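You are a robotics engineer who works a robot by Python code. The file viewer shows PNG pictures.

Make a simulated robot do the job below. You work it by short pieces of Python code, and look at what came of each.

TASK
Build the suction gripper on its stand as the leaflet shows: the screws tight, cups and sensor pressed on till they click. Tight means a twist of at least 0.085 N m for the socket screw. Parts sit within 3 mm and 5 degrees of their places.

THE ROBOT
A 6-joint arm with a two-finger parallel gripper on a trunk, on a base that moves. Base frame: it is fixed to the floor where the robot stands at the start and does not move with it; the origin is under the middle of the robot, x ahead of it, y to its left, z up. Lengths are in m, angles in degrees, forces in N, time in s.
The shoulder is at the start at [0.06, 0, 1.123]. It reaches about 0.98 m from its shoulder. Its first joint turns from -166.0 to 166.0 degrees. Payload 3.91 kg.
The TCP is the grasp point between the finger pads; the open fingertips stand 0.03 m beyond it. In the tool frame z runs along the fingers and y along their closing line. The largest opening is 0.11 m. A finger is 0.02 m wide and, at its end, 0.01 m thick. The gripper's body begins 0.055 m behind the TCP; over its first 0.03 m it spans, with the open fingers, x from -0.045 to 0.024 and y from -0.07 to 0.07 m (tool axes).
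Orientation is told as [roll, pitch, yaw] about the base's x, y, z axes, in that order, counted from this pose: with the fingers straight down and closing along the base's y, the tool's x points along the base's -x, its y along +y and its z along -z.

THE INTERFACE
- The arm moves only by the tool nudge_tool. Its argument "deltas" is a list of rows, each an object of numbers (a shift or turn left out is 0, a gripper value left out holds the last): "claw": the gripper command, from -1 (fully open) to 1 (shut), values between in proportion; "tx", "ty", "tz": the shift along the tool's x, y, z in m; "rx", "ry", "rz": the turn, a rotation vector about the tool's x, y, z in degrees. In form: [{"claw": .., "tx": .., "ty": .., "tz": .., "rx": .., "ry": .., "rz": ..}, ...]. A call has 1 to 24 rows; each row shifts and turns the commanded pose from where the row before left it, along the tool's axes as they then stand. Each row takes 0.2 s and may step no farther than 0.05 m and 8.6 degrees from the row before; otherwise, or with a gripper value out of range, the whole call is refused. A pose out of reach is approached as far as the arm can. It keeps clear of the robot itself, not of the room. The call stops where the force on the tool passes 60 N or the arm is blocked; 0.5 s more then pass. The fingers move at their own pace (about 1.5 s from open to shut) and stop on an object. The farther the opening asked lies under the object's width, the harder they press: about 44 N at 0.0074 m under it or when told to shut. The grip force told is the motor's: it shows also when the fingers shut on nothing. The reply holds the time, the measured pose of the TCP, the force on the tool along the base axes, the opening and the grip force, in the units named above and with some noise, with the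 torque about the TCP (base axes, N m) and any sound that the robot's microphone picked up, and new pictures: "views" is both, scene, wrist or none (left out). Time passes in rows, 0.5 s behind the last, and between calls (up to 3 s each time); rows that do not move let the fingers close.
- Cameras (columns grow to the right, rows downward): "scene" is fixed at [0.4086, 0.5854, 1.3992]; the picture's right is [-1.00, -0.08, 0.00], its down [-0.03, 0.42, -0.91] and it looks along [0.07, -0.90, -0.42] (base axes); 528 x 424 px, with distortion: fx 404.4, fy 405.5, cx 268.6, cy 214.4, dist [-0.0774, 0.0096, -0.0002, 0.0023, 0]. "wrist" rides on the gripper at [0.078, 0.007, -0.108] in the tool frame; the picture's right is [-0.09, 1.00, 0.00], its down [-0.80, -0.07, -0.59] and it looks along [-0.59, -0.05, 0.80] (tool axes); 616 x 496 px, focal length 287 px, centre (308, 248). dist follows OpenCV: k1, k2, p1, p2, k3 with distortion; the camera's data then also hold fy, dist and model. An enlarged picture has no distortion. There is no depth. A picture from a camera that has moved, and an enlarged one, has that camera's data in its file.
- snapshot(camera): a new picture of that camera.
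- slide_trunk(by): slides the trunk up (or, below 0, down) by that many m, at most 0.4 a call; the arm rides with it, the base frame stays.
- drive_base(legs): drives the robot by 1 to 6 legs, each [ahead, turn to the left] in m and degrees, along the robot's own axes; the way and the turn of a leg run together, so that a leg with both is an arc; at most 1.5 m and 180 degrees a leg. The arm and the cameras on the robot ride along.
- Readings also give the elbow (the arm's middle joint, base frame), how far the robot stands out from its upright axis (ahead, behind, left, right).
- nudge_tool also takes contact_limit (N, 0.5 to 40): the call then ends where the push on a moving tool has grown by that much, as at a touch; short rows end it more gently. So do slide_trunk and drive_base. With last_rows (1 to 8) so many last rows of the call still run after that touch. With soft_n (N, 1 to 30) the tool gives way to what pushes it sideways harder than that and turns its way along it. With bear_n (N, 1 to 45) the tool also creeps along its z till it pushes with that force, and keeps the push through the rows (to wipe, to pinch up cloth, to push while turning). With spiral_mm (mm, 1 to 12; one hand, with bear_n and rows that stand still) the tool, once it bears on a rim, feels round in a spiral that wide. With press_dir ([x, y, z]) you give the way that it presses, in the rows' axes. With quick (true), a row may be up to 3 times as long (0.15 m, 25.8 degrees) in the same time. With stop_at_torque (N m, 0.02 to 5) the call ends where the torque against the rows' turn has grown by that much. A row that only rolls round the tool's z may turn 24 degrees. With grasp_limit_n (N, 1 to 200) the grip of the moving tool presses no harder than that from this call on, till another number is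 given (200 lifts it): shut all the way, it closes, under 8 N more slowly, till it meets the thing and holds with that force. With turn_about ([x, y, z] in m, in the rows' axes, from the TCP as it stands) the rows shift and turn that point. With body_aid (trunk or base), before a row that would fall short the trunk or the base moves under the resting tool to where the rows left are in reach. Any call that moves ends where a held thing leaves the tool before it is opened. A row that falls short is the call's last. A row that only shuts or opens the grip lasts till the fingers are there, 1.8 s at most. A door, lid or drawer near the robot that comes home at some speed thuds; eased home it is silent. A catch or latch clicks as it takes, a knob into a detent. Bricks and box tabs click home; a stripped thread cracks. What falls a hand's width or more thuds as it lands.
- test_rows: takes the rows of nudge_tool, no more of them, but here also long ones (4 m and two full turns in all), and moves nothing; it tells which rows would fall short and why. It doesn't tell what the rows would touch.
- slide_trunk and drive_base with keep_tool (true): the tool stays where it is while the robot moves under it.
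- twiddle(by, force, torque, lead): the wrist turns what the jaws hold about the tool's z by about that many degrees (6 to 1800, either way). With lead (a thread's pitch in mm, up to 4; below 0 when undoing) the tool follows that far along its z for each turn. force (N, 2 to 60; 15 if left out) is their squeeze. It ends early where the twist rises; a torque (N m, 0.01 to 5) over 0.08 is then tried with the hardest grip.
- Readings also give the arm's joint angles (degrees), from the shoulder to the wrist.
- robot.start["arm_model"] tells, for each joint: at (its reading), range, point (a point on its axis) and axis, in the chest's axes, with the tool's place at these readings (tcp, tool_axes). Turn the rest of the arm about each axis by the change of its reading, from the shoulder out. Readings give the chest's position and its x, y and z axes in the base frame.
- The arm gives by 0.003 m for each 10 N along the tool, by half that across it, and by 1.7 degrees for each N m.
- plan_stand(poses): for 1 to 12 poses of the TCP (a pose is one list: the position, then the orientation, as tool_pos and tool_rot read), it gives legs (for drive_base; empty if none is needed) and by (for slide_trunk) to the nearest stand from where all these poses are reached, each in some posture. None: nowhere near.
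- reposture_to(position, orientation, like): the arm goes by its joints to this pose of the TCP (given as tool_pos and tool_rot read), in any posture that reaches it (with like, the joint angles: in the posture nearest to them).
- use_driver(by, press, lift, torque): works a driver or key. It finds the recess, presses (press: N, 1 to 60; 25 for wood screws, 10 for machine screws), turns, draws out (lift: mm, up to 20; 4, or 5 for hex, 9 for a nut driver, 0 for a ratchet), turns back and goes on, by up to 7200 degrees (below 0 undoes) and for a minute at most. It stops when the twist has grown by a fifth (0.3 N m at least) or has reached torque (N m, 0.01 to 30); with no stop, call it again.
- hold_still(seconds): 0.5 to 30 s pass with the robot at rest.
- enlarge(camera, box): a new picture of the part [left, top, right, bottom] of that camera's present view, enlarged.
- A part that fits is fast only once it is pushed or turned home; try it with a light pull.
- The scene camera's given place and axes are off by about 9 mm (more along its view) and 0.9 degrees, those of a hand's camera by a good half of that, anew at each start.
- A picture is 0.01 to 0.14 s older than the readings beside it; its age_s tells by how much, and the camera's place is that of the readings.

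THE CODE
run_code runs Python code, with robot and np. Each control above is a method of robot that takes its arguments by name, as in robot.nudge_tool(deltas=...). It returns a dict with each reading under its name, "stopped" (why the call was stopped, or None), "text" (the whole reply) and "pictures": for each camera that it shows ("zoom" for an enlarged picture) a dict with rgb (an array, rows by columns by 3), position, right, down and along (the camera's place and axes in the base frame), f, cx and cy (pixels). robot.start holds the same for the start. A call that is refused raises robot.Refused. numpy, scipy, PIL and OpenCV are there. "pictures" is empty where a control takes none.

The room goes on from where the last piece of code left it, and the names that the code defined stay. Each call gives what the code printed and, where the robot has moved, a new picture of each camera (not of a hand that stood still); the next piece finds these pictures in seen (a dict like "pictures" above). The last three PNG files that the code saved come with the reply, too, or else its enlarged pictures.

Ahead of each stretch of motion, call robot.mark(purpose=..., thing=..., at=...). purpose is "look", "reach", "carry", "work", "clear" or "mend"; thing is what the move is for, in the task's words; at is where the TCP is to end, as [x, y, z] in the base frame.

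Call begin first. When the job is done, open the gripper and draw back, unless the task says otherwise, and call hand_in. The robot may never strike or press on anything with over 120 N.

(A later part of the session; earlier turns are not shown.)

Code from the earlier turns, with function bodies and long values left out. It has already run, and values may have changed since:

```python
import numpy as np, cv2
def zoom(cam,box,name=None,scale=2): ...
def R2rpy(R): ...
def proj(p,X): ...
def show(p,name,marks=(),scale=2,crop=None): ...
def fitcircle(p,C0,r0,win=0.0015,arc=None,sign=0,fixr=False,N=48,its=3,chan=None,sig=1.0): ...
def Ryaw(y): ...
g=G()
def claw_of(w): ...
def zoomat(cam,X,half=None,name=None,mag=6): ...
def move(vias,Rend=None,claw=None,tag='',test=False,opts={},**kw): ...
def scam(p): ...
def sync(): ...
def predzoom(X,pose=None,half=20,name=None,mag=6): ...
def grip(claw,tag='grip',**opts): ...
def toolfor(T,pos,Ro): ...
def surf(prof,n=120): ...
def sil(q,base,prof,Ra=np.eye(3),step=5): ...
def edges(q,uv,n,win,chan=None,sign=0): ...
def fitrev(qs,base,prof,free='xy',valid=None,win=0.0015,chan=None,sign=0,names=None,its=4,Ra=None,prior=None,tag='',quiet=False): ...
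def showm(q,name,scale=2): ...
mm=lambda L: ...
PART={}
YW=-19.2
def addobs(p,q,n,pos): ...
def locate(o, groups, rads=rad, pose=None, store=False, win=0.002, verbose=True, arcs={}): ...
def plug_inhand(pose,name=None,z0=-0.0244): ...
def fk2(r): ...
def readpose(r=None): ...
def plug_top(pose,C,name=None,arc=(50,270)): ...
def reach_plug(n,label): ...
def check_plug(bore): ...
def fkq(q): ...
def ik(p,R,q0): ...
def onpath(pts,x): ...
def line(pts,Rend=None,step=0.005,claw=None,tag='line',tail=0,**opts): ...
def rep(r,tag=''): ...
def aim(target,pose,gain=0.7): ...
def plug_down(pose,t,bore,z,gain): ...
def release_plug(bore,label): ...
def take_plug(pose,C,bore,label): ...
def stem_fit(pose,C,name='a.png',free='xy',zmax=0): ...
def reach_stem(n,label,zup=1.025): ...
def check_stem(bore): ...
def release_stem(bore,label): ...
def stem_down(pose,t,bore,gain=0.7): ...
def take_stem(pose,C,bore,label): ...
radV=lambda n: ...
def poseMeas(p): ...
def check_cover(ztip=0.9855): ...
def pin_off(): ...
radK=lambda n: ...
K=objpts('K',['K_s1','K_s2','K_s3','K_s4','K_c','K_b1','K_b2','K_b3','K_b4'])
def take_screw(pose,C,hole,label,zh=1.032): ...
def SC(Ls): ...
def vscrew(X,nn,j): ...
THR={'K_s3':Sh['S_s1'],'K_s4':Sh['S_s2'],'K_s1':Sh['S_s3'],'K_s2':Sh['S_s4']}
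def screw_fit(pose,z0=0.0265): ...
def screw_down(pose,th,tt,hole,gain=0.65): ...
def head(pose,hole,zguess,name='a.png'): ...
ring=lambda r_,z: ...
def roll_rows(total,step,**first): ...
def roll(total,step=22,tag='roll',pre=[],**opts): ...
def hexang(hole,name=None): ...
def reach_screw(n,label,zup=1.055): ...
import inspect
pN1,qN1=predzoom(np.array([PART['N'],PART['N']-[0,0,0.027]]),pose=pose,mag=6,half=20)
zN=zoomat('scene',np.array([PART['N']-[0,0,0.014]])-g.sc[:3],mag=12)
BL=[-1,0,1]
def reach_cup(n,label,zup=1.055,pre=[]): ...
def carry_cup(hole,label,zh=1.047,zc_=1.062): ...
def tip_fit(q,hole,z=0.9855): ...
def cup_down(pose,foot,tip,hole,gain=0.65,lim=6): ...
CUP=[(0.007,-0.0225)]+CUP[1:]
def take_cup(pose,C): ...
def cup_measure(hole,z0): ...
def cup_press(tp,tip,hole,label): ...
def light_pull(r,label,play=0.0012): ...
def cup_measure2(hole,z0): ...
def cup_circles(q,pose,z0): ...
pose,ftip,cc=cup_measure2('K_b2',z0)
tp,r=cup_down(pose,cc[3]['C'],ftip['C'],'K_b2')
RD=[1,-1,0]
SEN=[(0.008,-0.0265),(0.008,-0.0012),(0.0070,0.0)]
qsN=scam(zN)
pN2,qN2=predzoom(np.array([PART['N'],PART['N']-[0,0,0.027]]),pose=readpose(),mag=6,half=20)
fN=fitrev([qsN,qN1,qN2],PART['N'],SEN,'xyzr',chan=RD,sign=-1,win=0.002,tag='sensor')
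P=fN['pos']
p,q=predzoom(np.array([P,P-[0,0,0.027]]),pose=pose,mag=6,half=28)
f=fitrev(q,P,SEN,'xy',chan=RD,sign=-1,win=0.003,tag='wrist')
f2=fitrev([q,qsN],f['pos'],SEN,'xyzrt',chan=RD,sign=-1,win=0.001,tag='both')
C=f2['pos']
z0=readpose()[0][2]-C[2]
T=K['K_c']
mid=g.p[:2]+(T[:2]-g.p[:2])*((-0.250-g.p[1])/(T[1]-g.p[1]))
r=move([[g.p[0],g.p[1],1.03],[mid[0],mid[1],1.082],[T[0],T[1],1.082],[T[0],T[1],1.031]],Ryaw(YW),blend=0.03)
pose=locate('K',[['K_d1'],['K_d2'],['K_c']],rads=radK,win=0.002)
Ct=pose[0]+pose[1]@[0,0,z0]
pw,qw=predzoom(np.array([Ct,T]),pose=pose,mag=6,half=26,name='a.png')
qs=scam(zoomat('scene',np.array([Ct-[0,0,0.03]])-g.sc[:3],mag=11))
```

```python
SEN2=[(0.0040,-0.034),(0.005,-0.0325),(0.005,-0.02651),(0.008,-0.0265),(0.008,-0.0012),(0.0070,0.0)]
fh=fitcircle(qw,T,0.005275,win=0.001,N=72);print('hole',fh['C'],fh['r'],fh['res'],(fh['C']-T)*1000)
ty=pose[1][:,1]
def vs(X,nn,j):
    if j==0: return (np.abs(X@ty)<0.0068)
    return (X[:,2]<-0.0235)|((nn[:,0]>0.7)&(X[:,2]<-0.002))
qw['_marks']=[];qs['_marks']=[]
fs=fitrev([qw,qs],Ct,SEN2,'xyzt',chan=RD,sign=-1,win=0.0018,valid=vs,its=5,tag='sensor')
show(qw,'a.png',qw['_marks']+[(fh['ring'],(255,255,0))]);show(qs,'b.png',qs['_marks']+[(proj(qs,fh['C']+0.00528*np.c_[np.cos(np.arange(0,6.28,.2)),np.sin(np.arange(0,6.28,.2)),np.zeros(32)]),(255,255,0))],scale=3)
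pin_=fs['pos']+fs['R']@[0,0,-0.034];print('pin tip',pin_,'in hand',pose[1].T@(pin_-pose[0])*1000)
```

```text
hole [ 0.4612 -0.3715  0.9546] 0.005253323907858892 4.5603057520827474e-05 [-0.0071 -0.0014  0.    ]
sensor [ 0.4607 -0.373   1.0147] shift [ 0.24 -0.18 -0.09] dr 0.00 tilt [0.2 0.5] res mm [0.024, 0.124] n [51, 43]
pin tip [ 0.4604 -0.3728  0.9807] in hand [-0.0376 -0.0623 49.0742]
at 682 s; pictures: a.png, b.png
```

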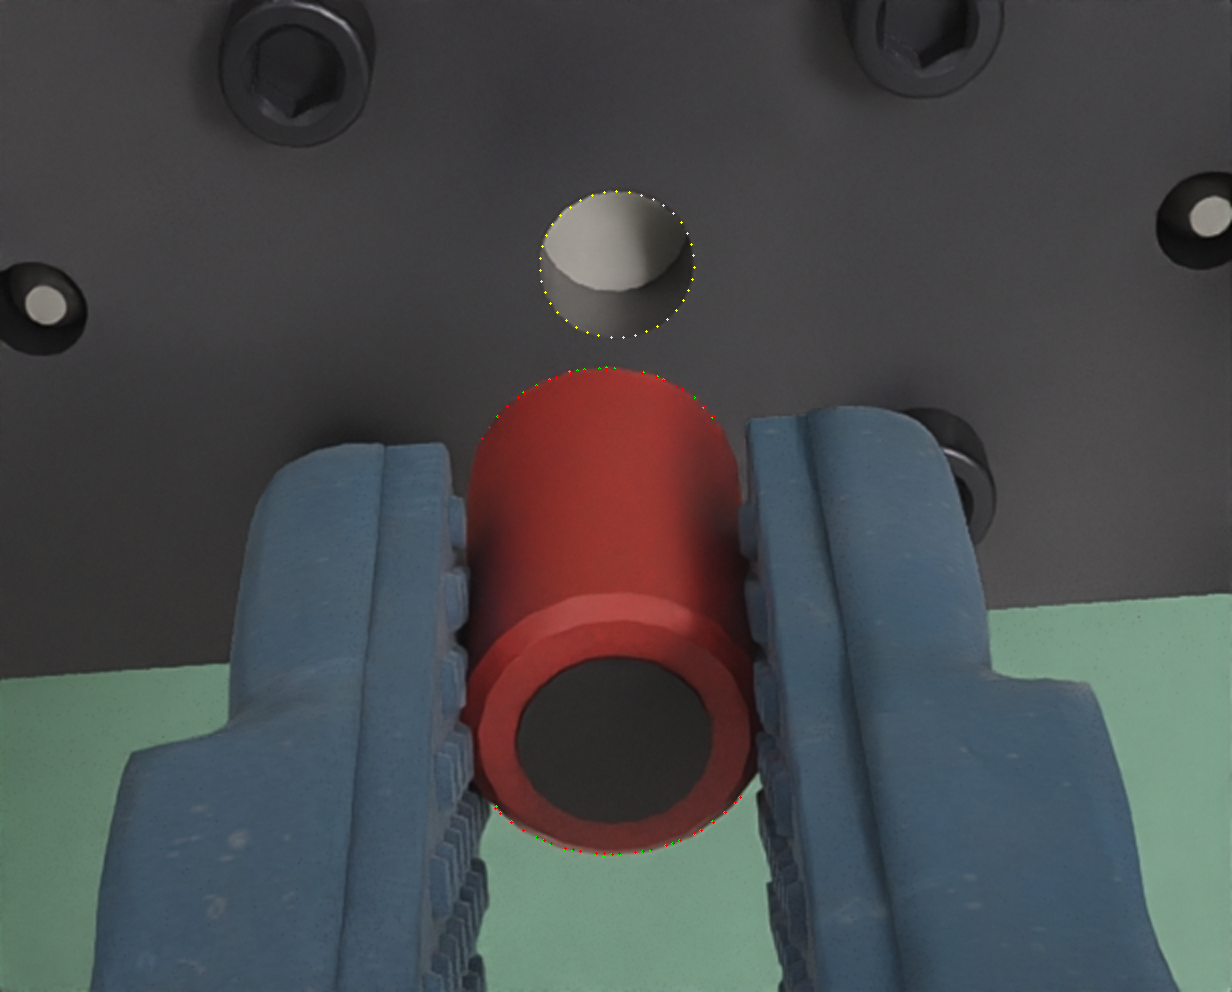

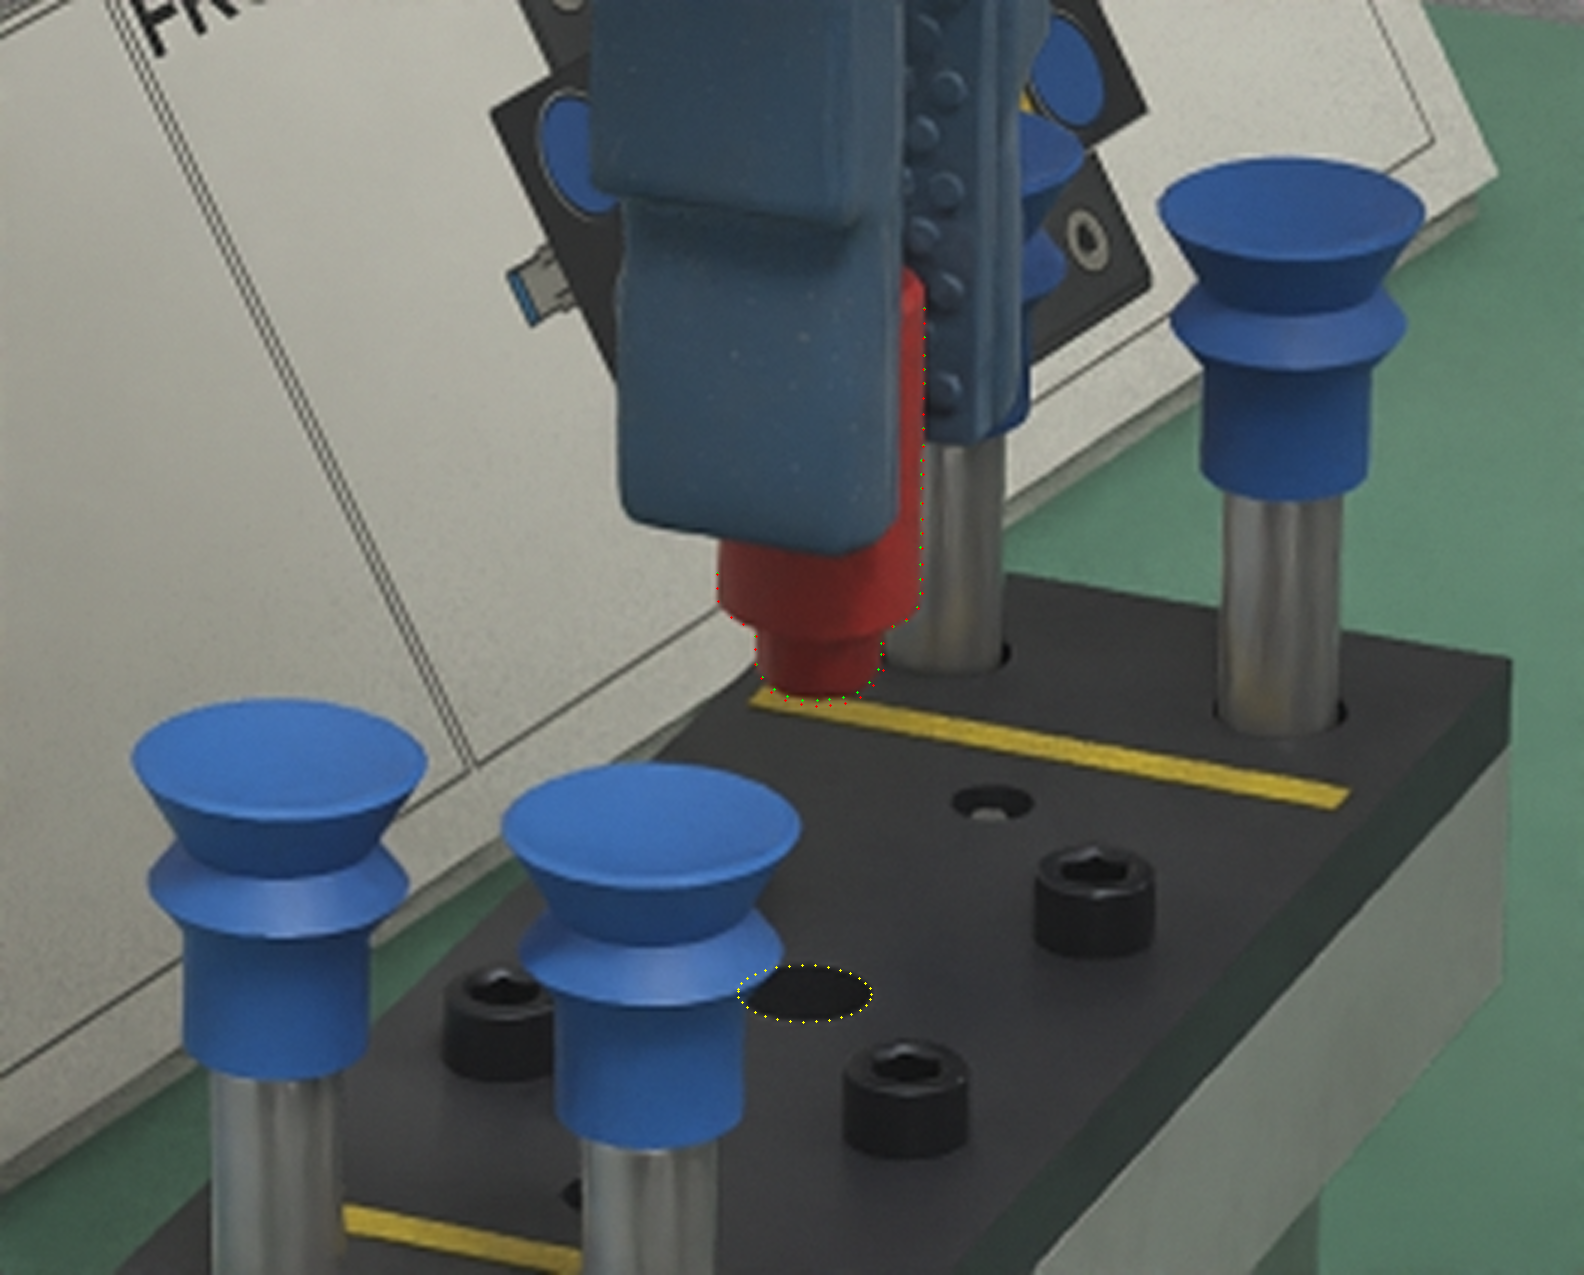

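```python
tf=pose[1].T@(pin_-pose[0])-[0,0,0.0005];tp=T-pose[1]@tf;print('TCP at entry',tp)
r=line([aim(tp+[0,0,0.005],pose,0.7),aim(tp-[0,0,0.011],pose,0.7)],Ryaw(YW),contact_limit=6,step=0.004)
p2=readpose();print('TCP',p2[0],'sunk mm %.1f'%((tp[2]-p2[0][2])*1000),'side',(p2[0]-tp)[:2]*1000)
qs=scam(zoomat('scene',np.array([T+[0,0,0.01]])-g.sc[:3],mag=12));show(qs,'b.png',[],scale=2)
pw,qw=predzoom(np.array([T,T+[0,0,0.03]]),pose=p2,mag=6,half=26,name='a.png')
```

```text
TCP at entry [ 0.4613 -0.3715  1.0031]
line (10 rows) t=684.4 pos [ 0.4611 -0.3722  0.9962] rot [ -0.09   0.08 -19.34] | fk-cmd [-0.7 -1.6  3.2] read-cmd [-1.  -0.4  2.3] rot-cmd [-0.09  0.08 -0.14]
    F [-1.2, -1.4, -1.3] T [-0.06, -0.03, 0.01] w 0.0144 gf 31.8 j7 -31.4 chest z 1.1224
     ['heard: snap', "stopped in row 10: the force on the tool changed by as much as was asked; the commanded pose now lies on the row's line, as far along as the tool got"]
TCP [ 0.4611 -0.3716  0.9964] sunk mm 6.8 side [-0.2027 -0.0815]
at 684 s; pictures: scene, wrist, b.png, a.png
```

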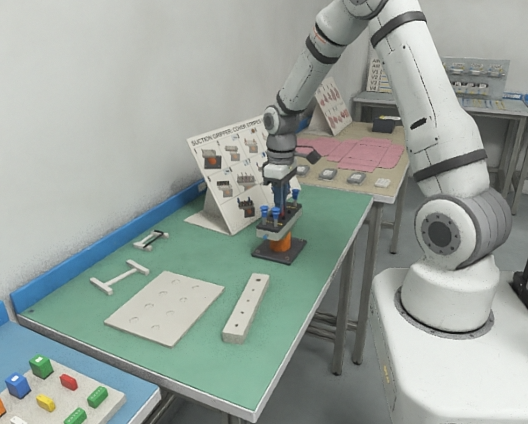

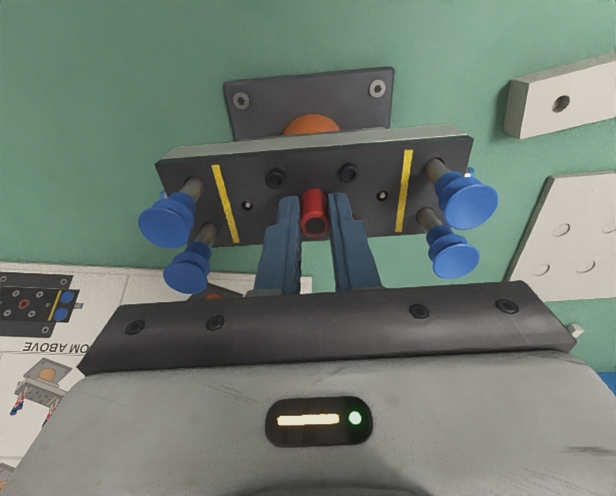

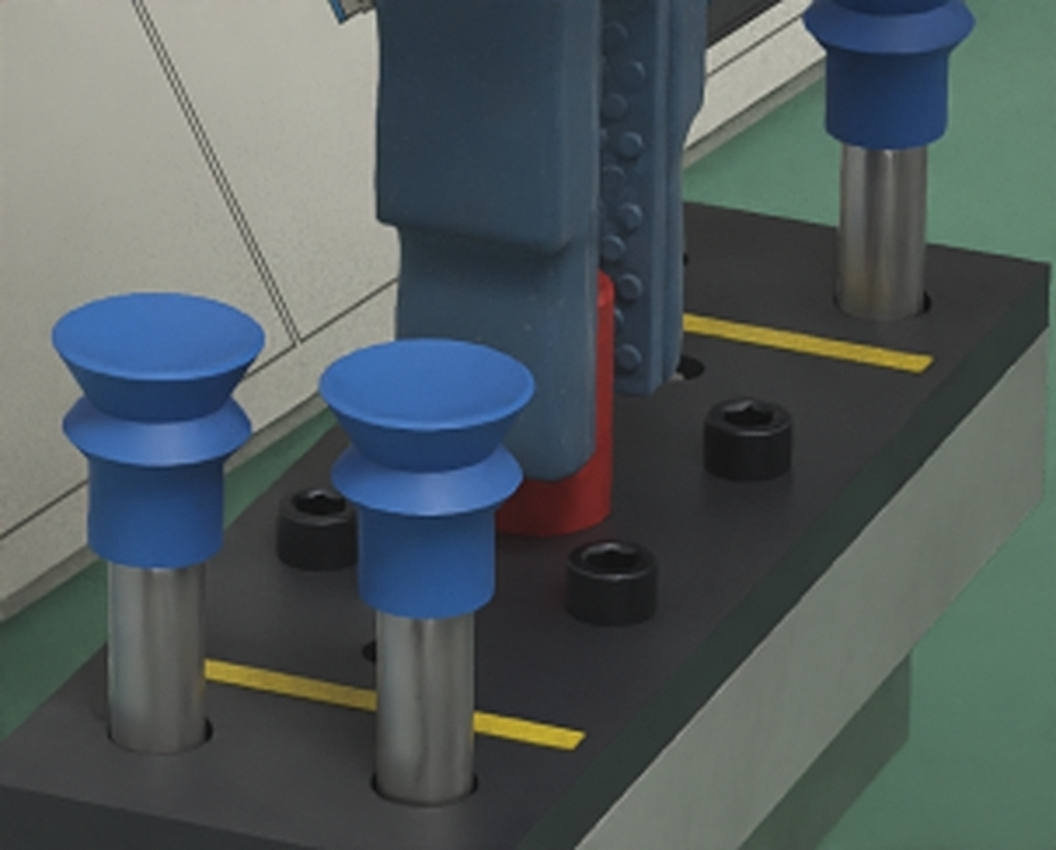

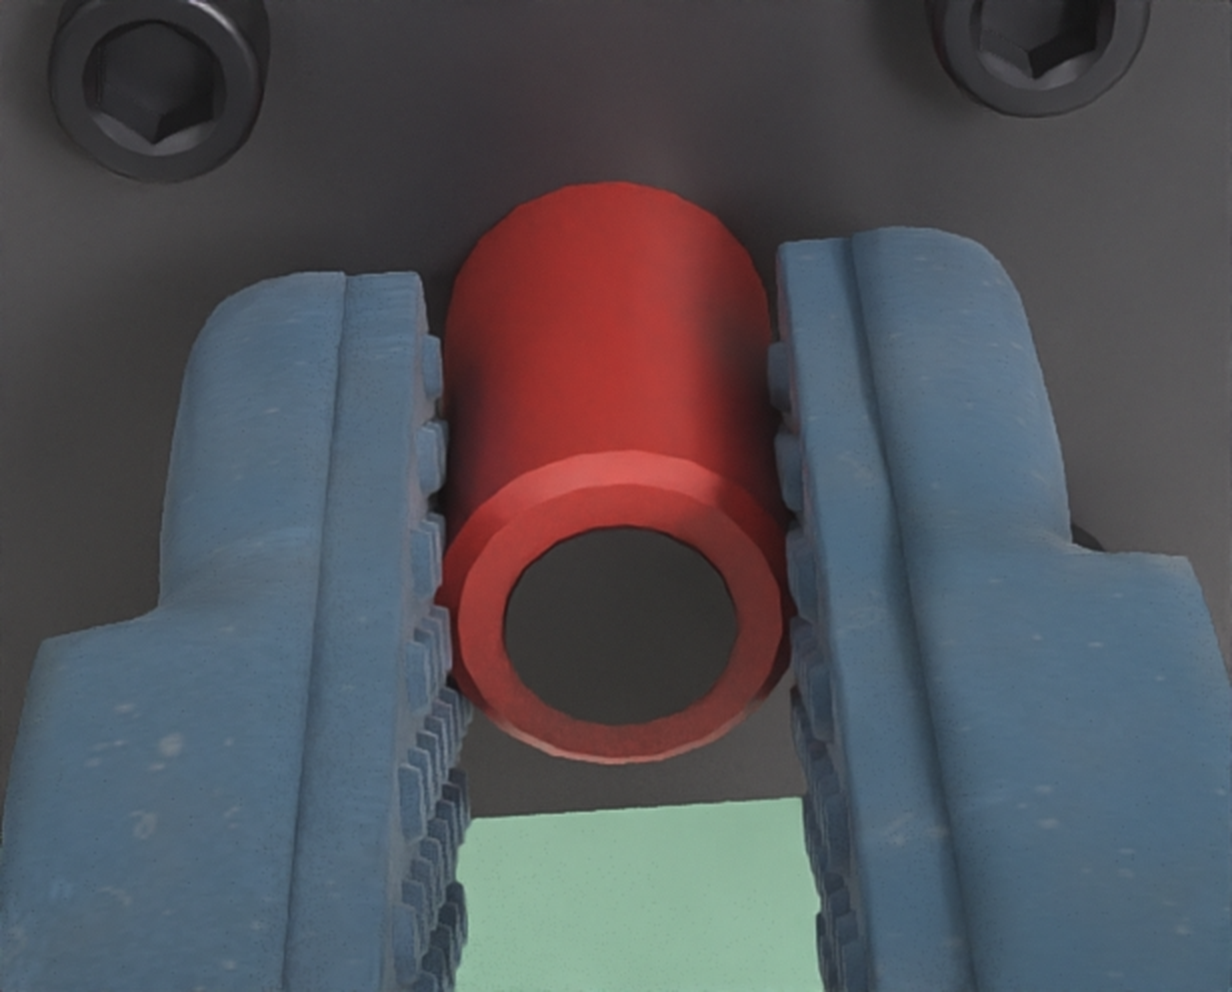

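```python
robot.mark(purpose='work',thing='light pull on the sensor',at=[T[0],T[1],0.997])
r=line([g.p+[0,0,0.0012]],Ryaw(YW),step=0.0006,tail=3)
p3=readpose();print('TCP',p3[0],'rise mm',(p3[0][2]-p2[0][2])*1000)
qs=scam(zoomat('scene',np.array([T+[0,0,0.01]])-g.sc[:3],mag=12))
X,nn=sil(qs,T+[0,0,0.0265],SEN);show(qs,'b.png',[(proj(qs,T+[0,0,0.0265]+X),(0,255,0))],scale=2)
```

```text
line (5 rows) t=685.5 pos [ 0.4609 -0.3719  0.9957] rot [ -0.09   0.09 -19.34] | fk-cmd [-0.9 -1.3 -1.9] read-cmd [-1.  -0.4 -2.3] rot-cmd [-0.09  0.09 -0.14]
    F [-0.9, -2.9, -3.7] T [-0.08, 0.01, 0.02] w 0.0144 gf 31.9 j7 -31.4 chest z 1.1224
     ['mean force: [-0.15, -3.06, -3.65]']
TCP [ 0.461  -0.3714  0.9961] rise mm -0.3199604161495673
at 686 s; pictures: scene, wrist, b.png
```

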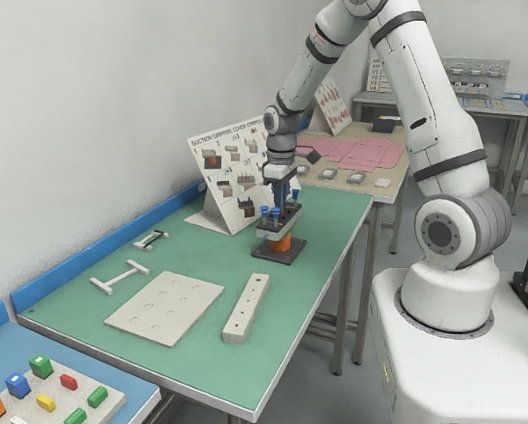

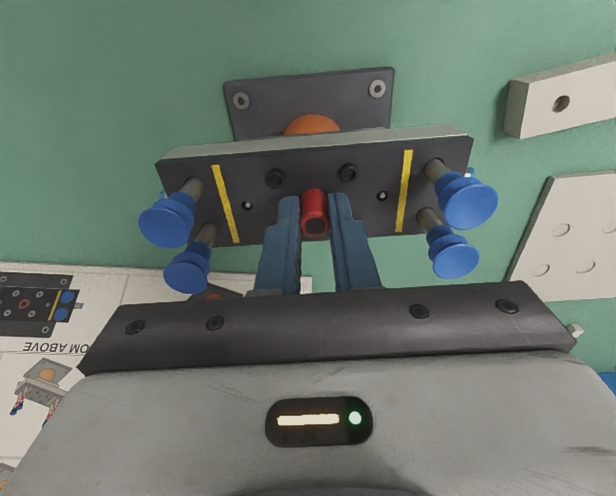

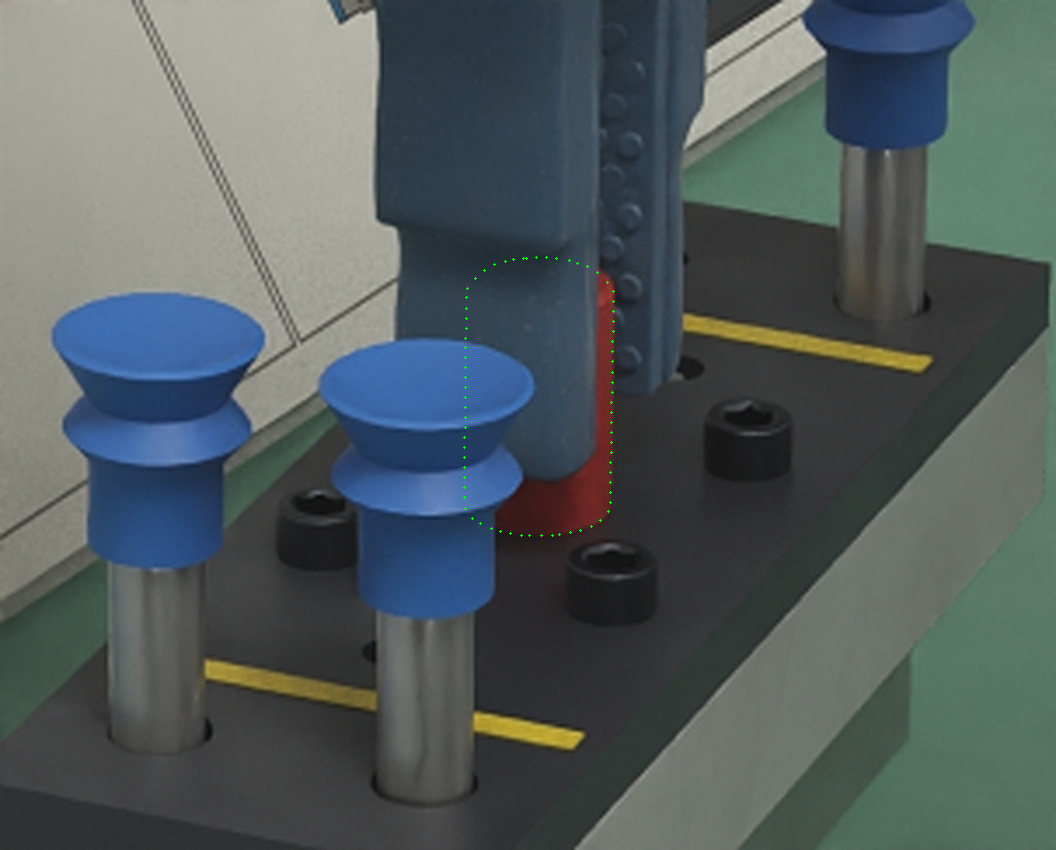

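```python
robot.mark(purpose='clear',thing='finished suction gripper',at=[g.p[0],g.p[1],1.13])
r=grip(claw_of(0.028))
r=move([[g.p[0],g.p[1],1.13]],Ryaw(YW),claw_of(0.07),clawspan=(0.45,1.0))
pose=readpose()
pts_=np.array([K[k]+[0,0,h_] for k in ('K_b1','K_b2','K_b3','K_b4') for h_ in (0,0.045)])
pw,qw=predzoom(pts_,pose=pose,mag=4,half=28,name='a.png')
qs=scam(zoomat('scene',np.array([T+[0,0,0.0]])-g.sc[:3],mag=7));qs['_marks']=[]
qs2=scam(zoomat('scene',np.array([T+[0,0,0.02]])-g.sc[:3],mag=9));qs2['_marks']=[]
for k in ('K_b1','K_b2','K_b3','K_b4'):
    C=K[k]+[0,0,0.0435]
    fc=fitrev([qw,qs2],C,CUP,'xyzt',chan=BL,sign=-1,win=0.002,its=5,tag=k)
fs=fitrev([qw,qs2],T+[0,0,0.0265],SEN,'xyzt',chan=RD,sign=-1,win=0.0015,tag='sensor')
show(qs,'b.png',[],scale=2);show(qw,'c.png',qw['_marks'],scale=2)
```

```text
grip t=686.7 pos [ 0.4614 -0.372   0.996 ] rot [ -0.01   0.13 -19.32] | fk-cmd [-0.3 -1.4 -1.6] read-cmd [-1.  -0.5 -2.6] rot-cmd [-0.01  0.13 -0.12]
    F [0.2, -0.4, 0.0] T [0.01, 0.04, 0.01] w 0.0284 gf 0.1 j7 -31.5 chest z 1.1224
     ['mean force: [0.06, 0.15, 0.4]']
 (4 rows) t=688.0 pos [ 0.4605 -0.3696  1.13  ] rot [ -0.07   0.06 -19.24] | fk-cmd [-1.3  1.   0. ] read-cmd [-1.5  1.2 -0.8] rot-cmd [-0.07  0.06 -0.04]
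    F [-0.1, -0.9, 0.1] T [-0.01, -0.01, 0.05] w 0.0699 gf 0.1 j7 -31.5 chest z 1.1224
K_b1 [ 0.4979 -0.314   0.9993] shift [ 0.26 -0.65  1.21] dr -0.00 tilt [ 0.6 -0.7] res mm [0.119, 0.081] n [45, 61]
K_b2 [ 0.4697 -0.3045  0.9993] shift [ 0.38 -1.14  1.18] dr -0.00 tilt [0.6 0.3] res mm [0.134, 0.115] n [48, 61]
K_b3 [ 0.4534 -0.4404  0.9993] shift [ 0.37 -0.67  1.2 ] dr -0.00 tilt [-0.6  0.1] res mm [0.061, 0.116] n [43, 54]
K_b4 [ 0.4253 -0.4297  0.9992] shift [ 0.59 -0.03  1.09] dr 0.00 tilt [-1.   0.8] res mm [0.078, 0.106] n [46, 55]
sensor [ 0.4613 -0.3722  0.9814] shift [ 0.14 -0.63  0.35] dr -0.00 tilt [-0.4 -0.3] res mm [0.092, 0.123] n [37, 43]
at 688 s; pictures: scene, wrist, a.png, b.png, c.png
```

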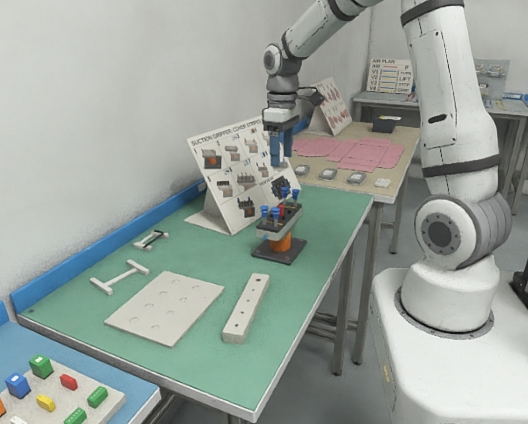

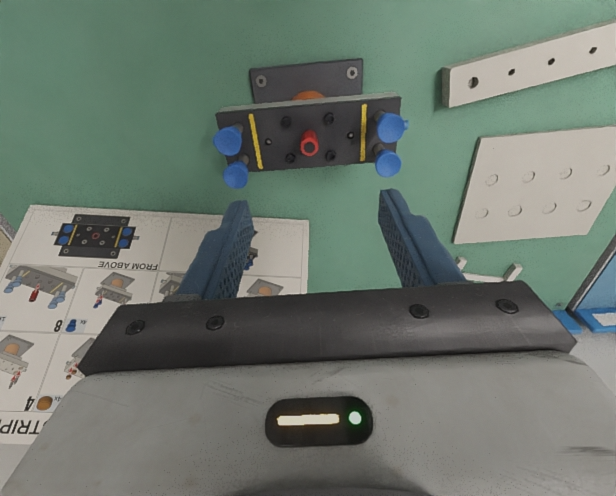

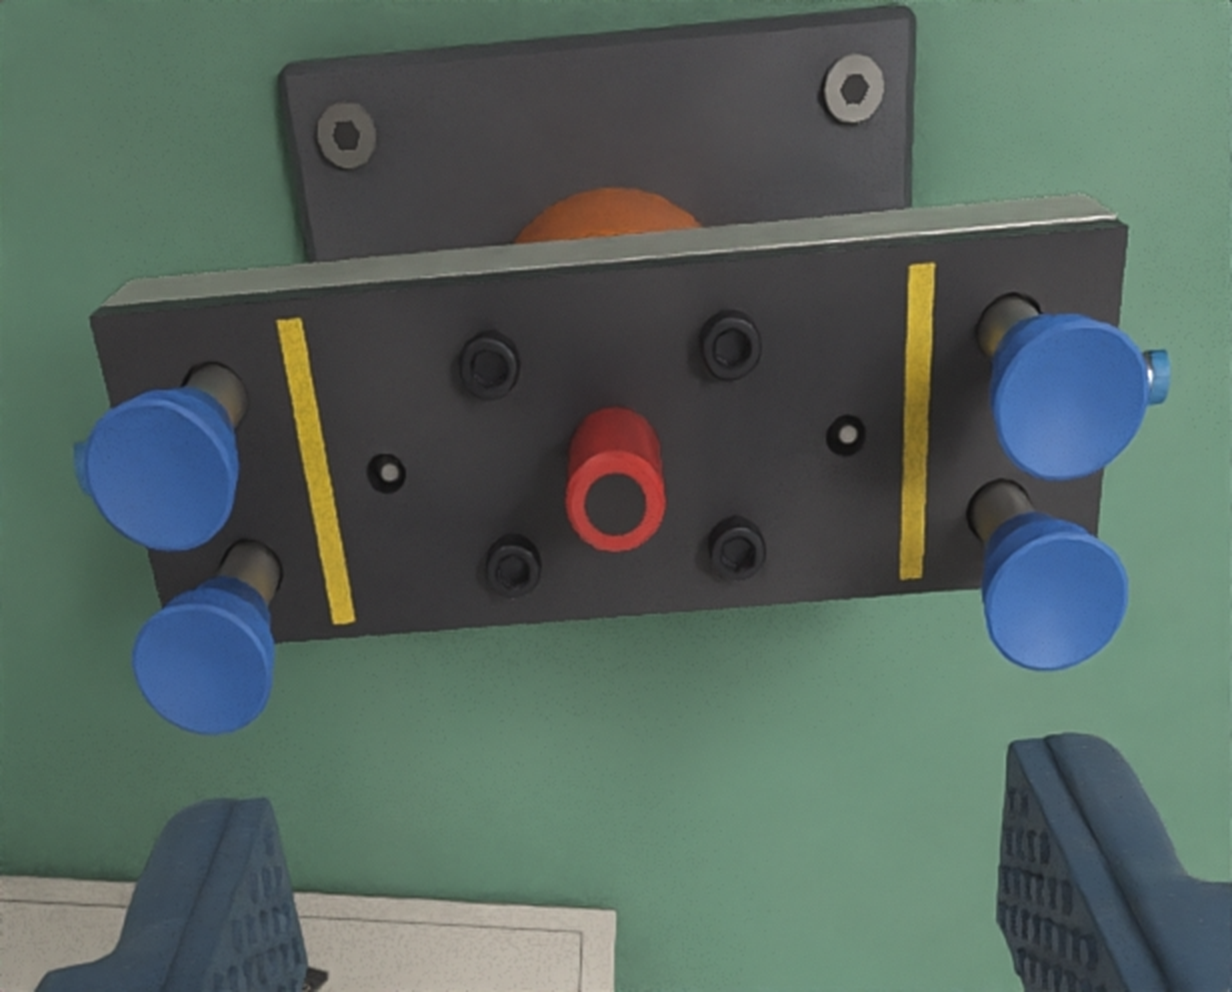

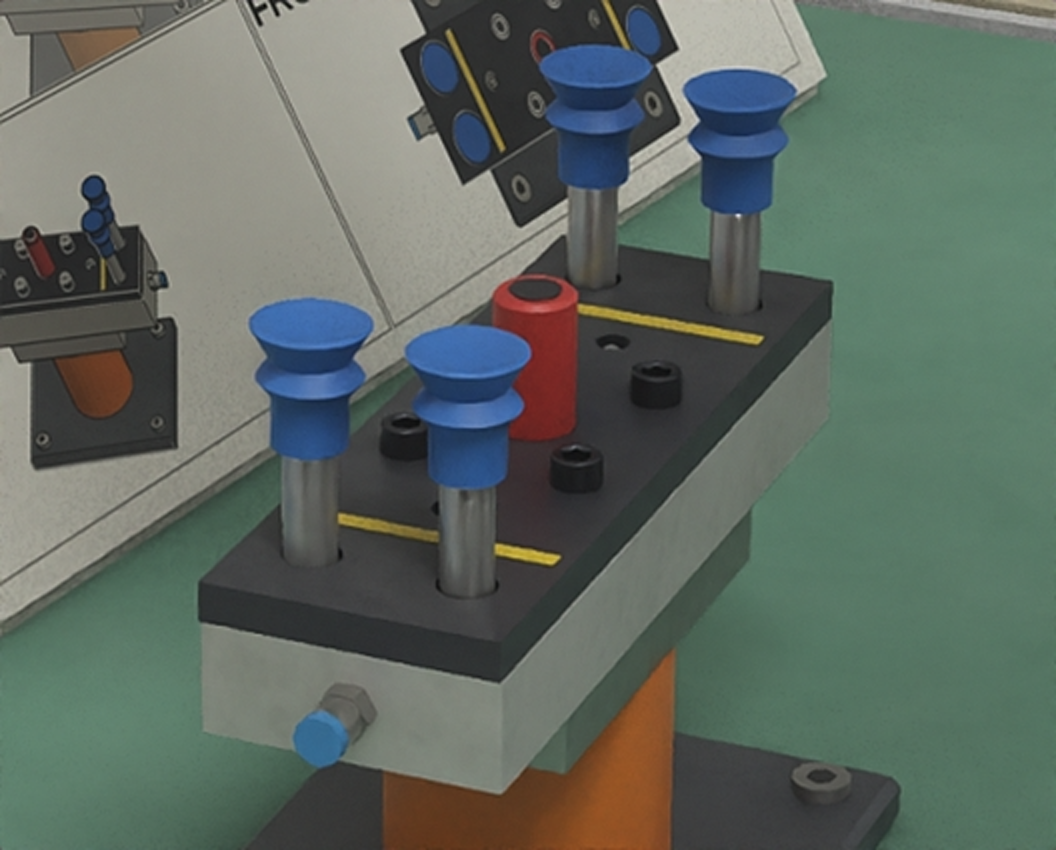

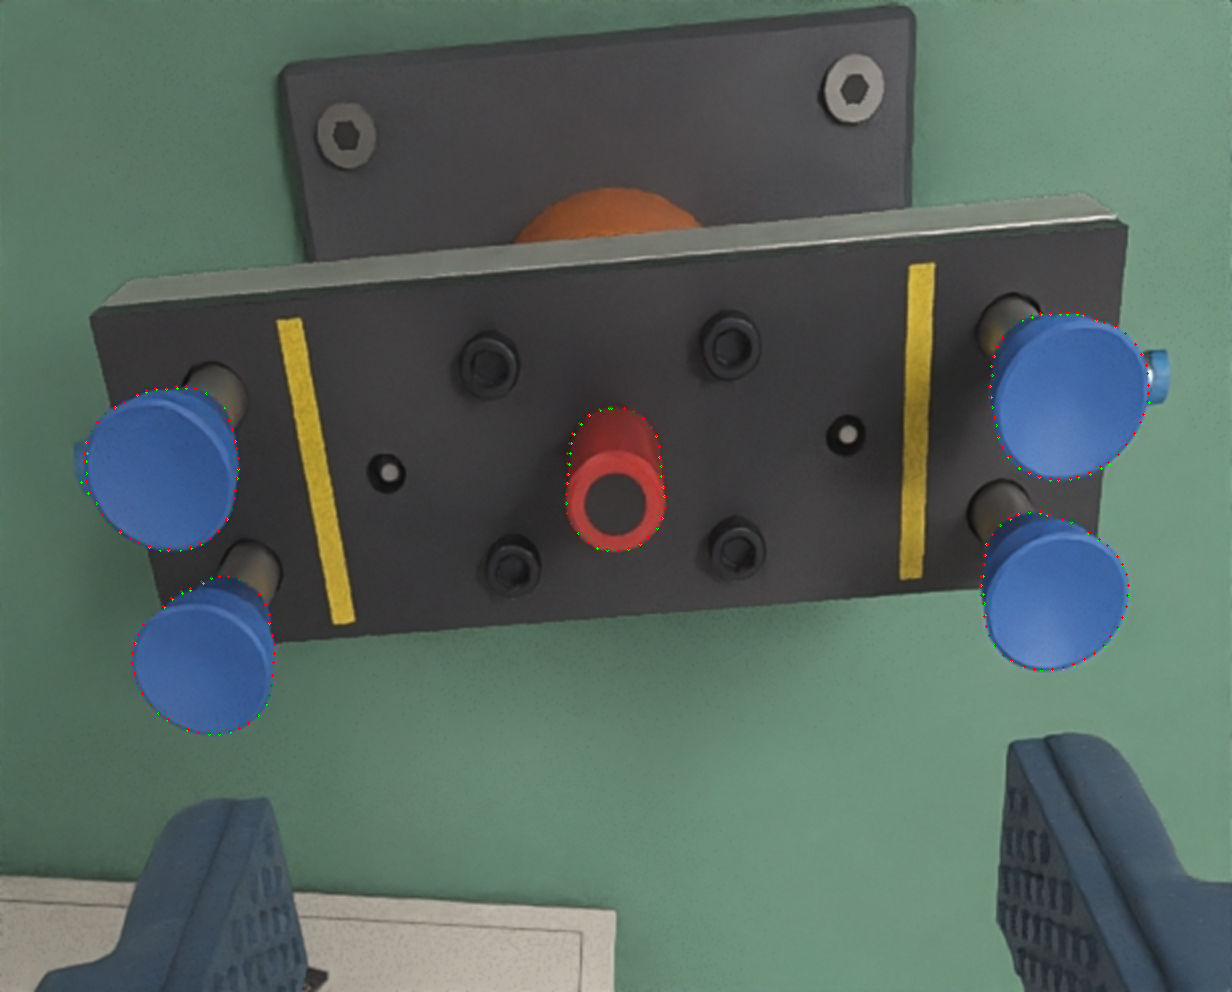

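```python
HD=[(0.00492,-0.006),(0.00492,-0.0005),(0.0045,0.0)]
for k in ('K_s1','K_s2','K_s3','K_s4'):
    ax=THR[k]*0.6+K[k]*0.4;C=np.array([ax[0],ax[1],0.9606])
    if k=='K_s3': continue
    q_=scam(zoomat('scene',np.array([C])-g.sc[:3],mag=14))
    fh_=fitrev(q_,C,HD,'xz',sign=1,win=0.001,valid=(lambda X,nn,j:nn[:,0]<0.3) if k=='K_s1' else None,tag=k)
    print('   head top over cover %.2f mm'%((fh_['pos'][2]-0.9546)*1000))
now=robot.snapshot(camera='scene')['pictures']['scene']['rgb'];st=robot.start['pictures']['scene']['rgb']
from PIL import Image
Image.fromarray(np.concatenate([st,now],1).astype(np.uint8)).resize((2112,848),Image.LANCZOS).save('a.png')
p=zoom('scene',[178,108,338,236],'b.png')
```

```text
K_s1 [ 0.4841 -0.3579  0.9605] shift [ 0.11 -0.   -0.08] dr -0.00 tilt [ 0. -0.] res mm [0.058] n [23]
   head top over cover 5.92 mm
K_s2 [ 0.4521 -0.3466  0.9605] shift [ 0.06 -0.   -0.13] dr -0.00 tilt [ 0. -0.] res mm [0.056] n [35]
   head top over cover 5.87 mm
K_s4 [ 0.4387 -0.3843  0.9604] shift [ 0.09 -0.   -0.18] dr -0.00 tilt [-0. -0.] res mm [0.033] n [34]
   head top over cover 5.82 mm
at 688 s; pictures: b.png
```

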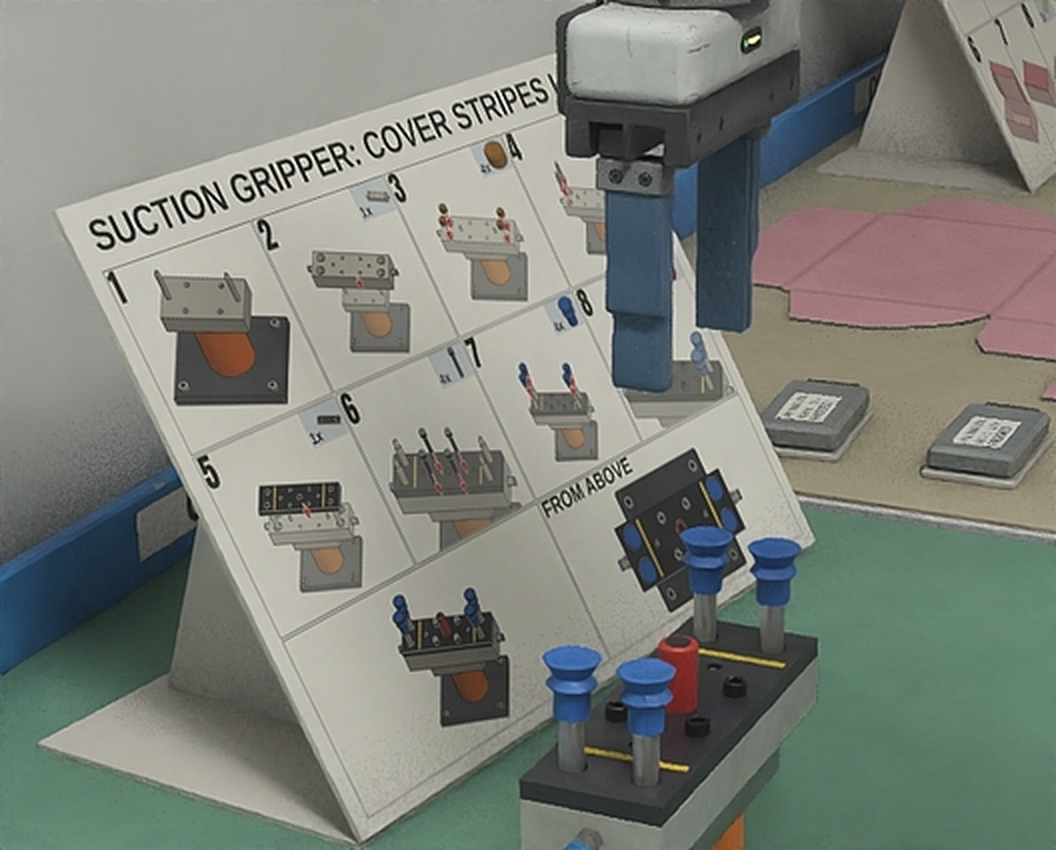

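```python
Image.fromarray(np.concatenate([st,now],1).astype(np.uint8)).resize((2112,848),Image.LANCZOS).save('cmp.png')
```

```text
at 688 s; pictures: none, as the robot has not moved
```

```python
import os;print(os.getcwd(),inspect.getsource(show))
show({'rgb':np.concatenate([st,now],1)},'a.png',[],scale=2)
```

```text
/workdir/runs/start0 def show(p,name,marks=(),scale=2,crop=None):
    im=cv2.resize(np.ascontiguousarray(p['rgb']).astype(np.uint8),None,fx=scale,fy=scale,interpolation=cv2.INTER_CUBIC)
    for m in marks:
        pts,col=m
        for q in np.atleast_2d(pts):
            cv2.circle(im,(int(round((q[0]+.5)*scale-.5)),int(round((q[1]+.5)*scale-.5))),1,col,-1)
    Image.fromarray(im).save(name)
at 688 s; pictures: none, as the robot has not moved
```

View /workdir/runs/start0/cmp.png

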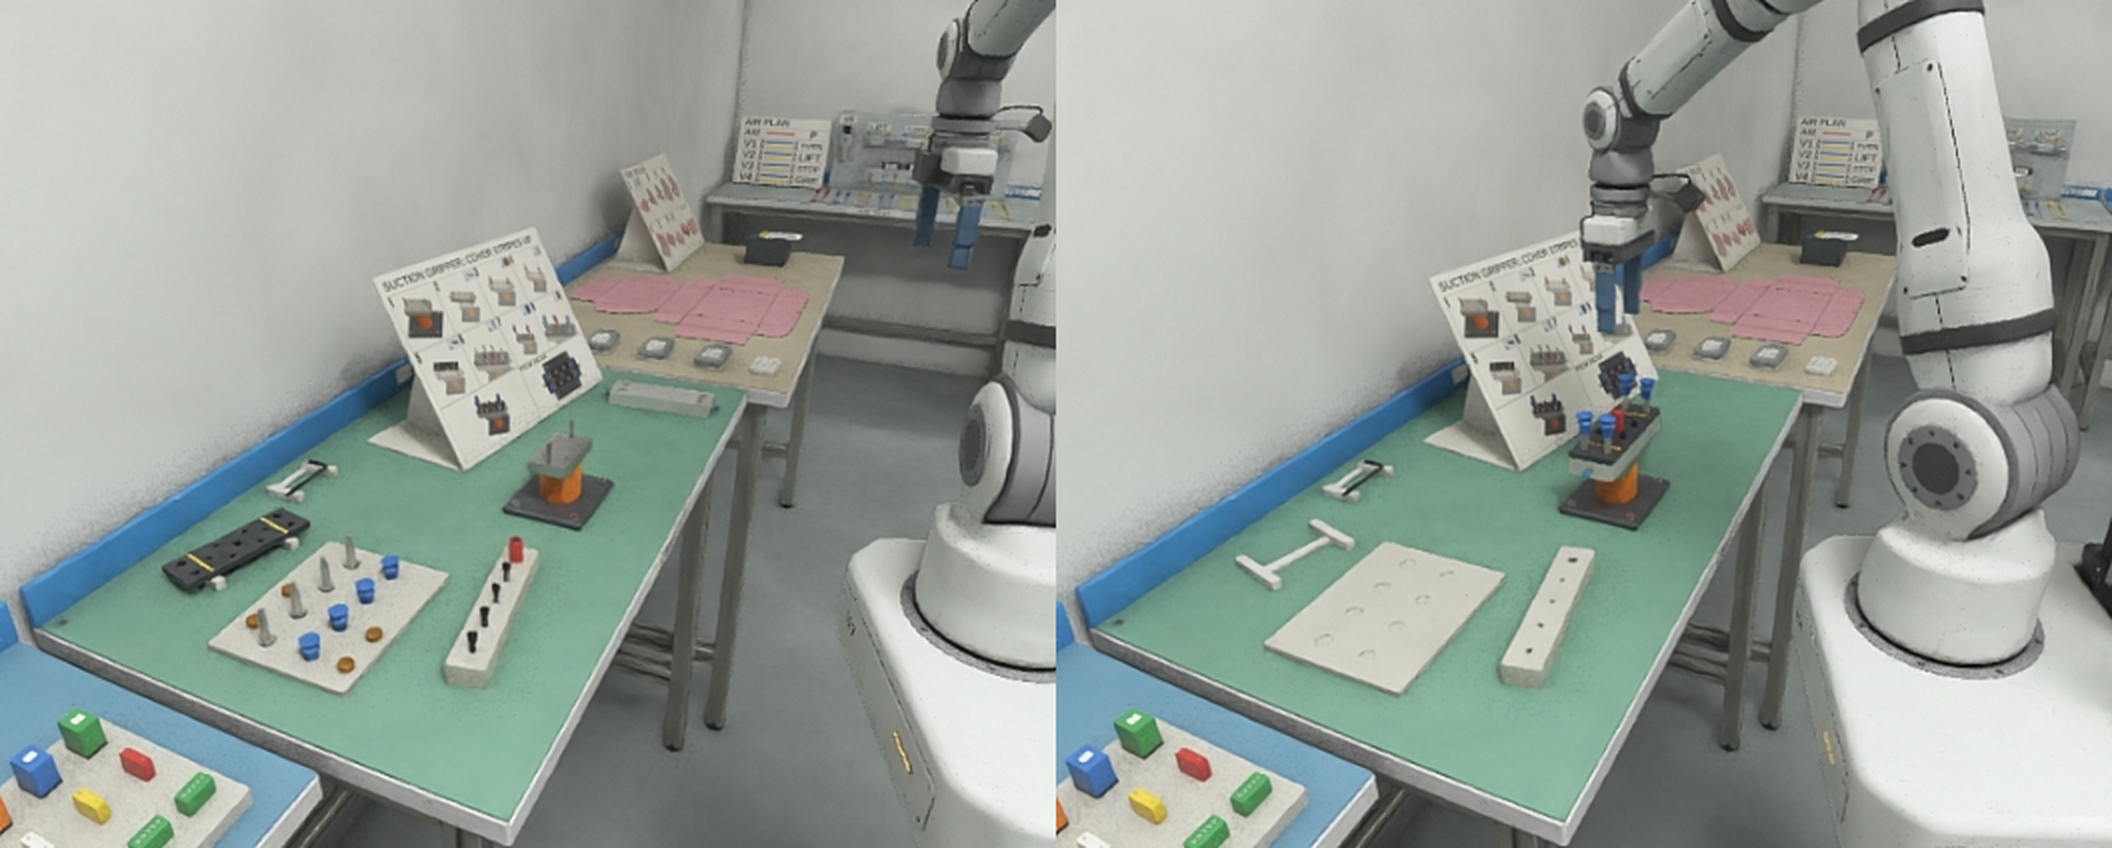

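Request:
hand_in()

```text
Handed in.
```

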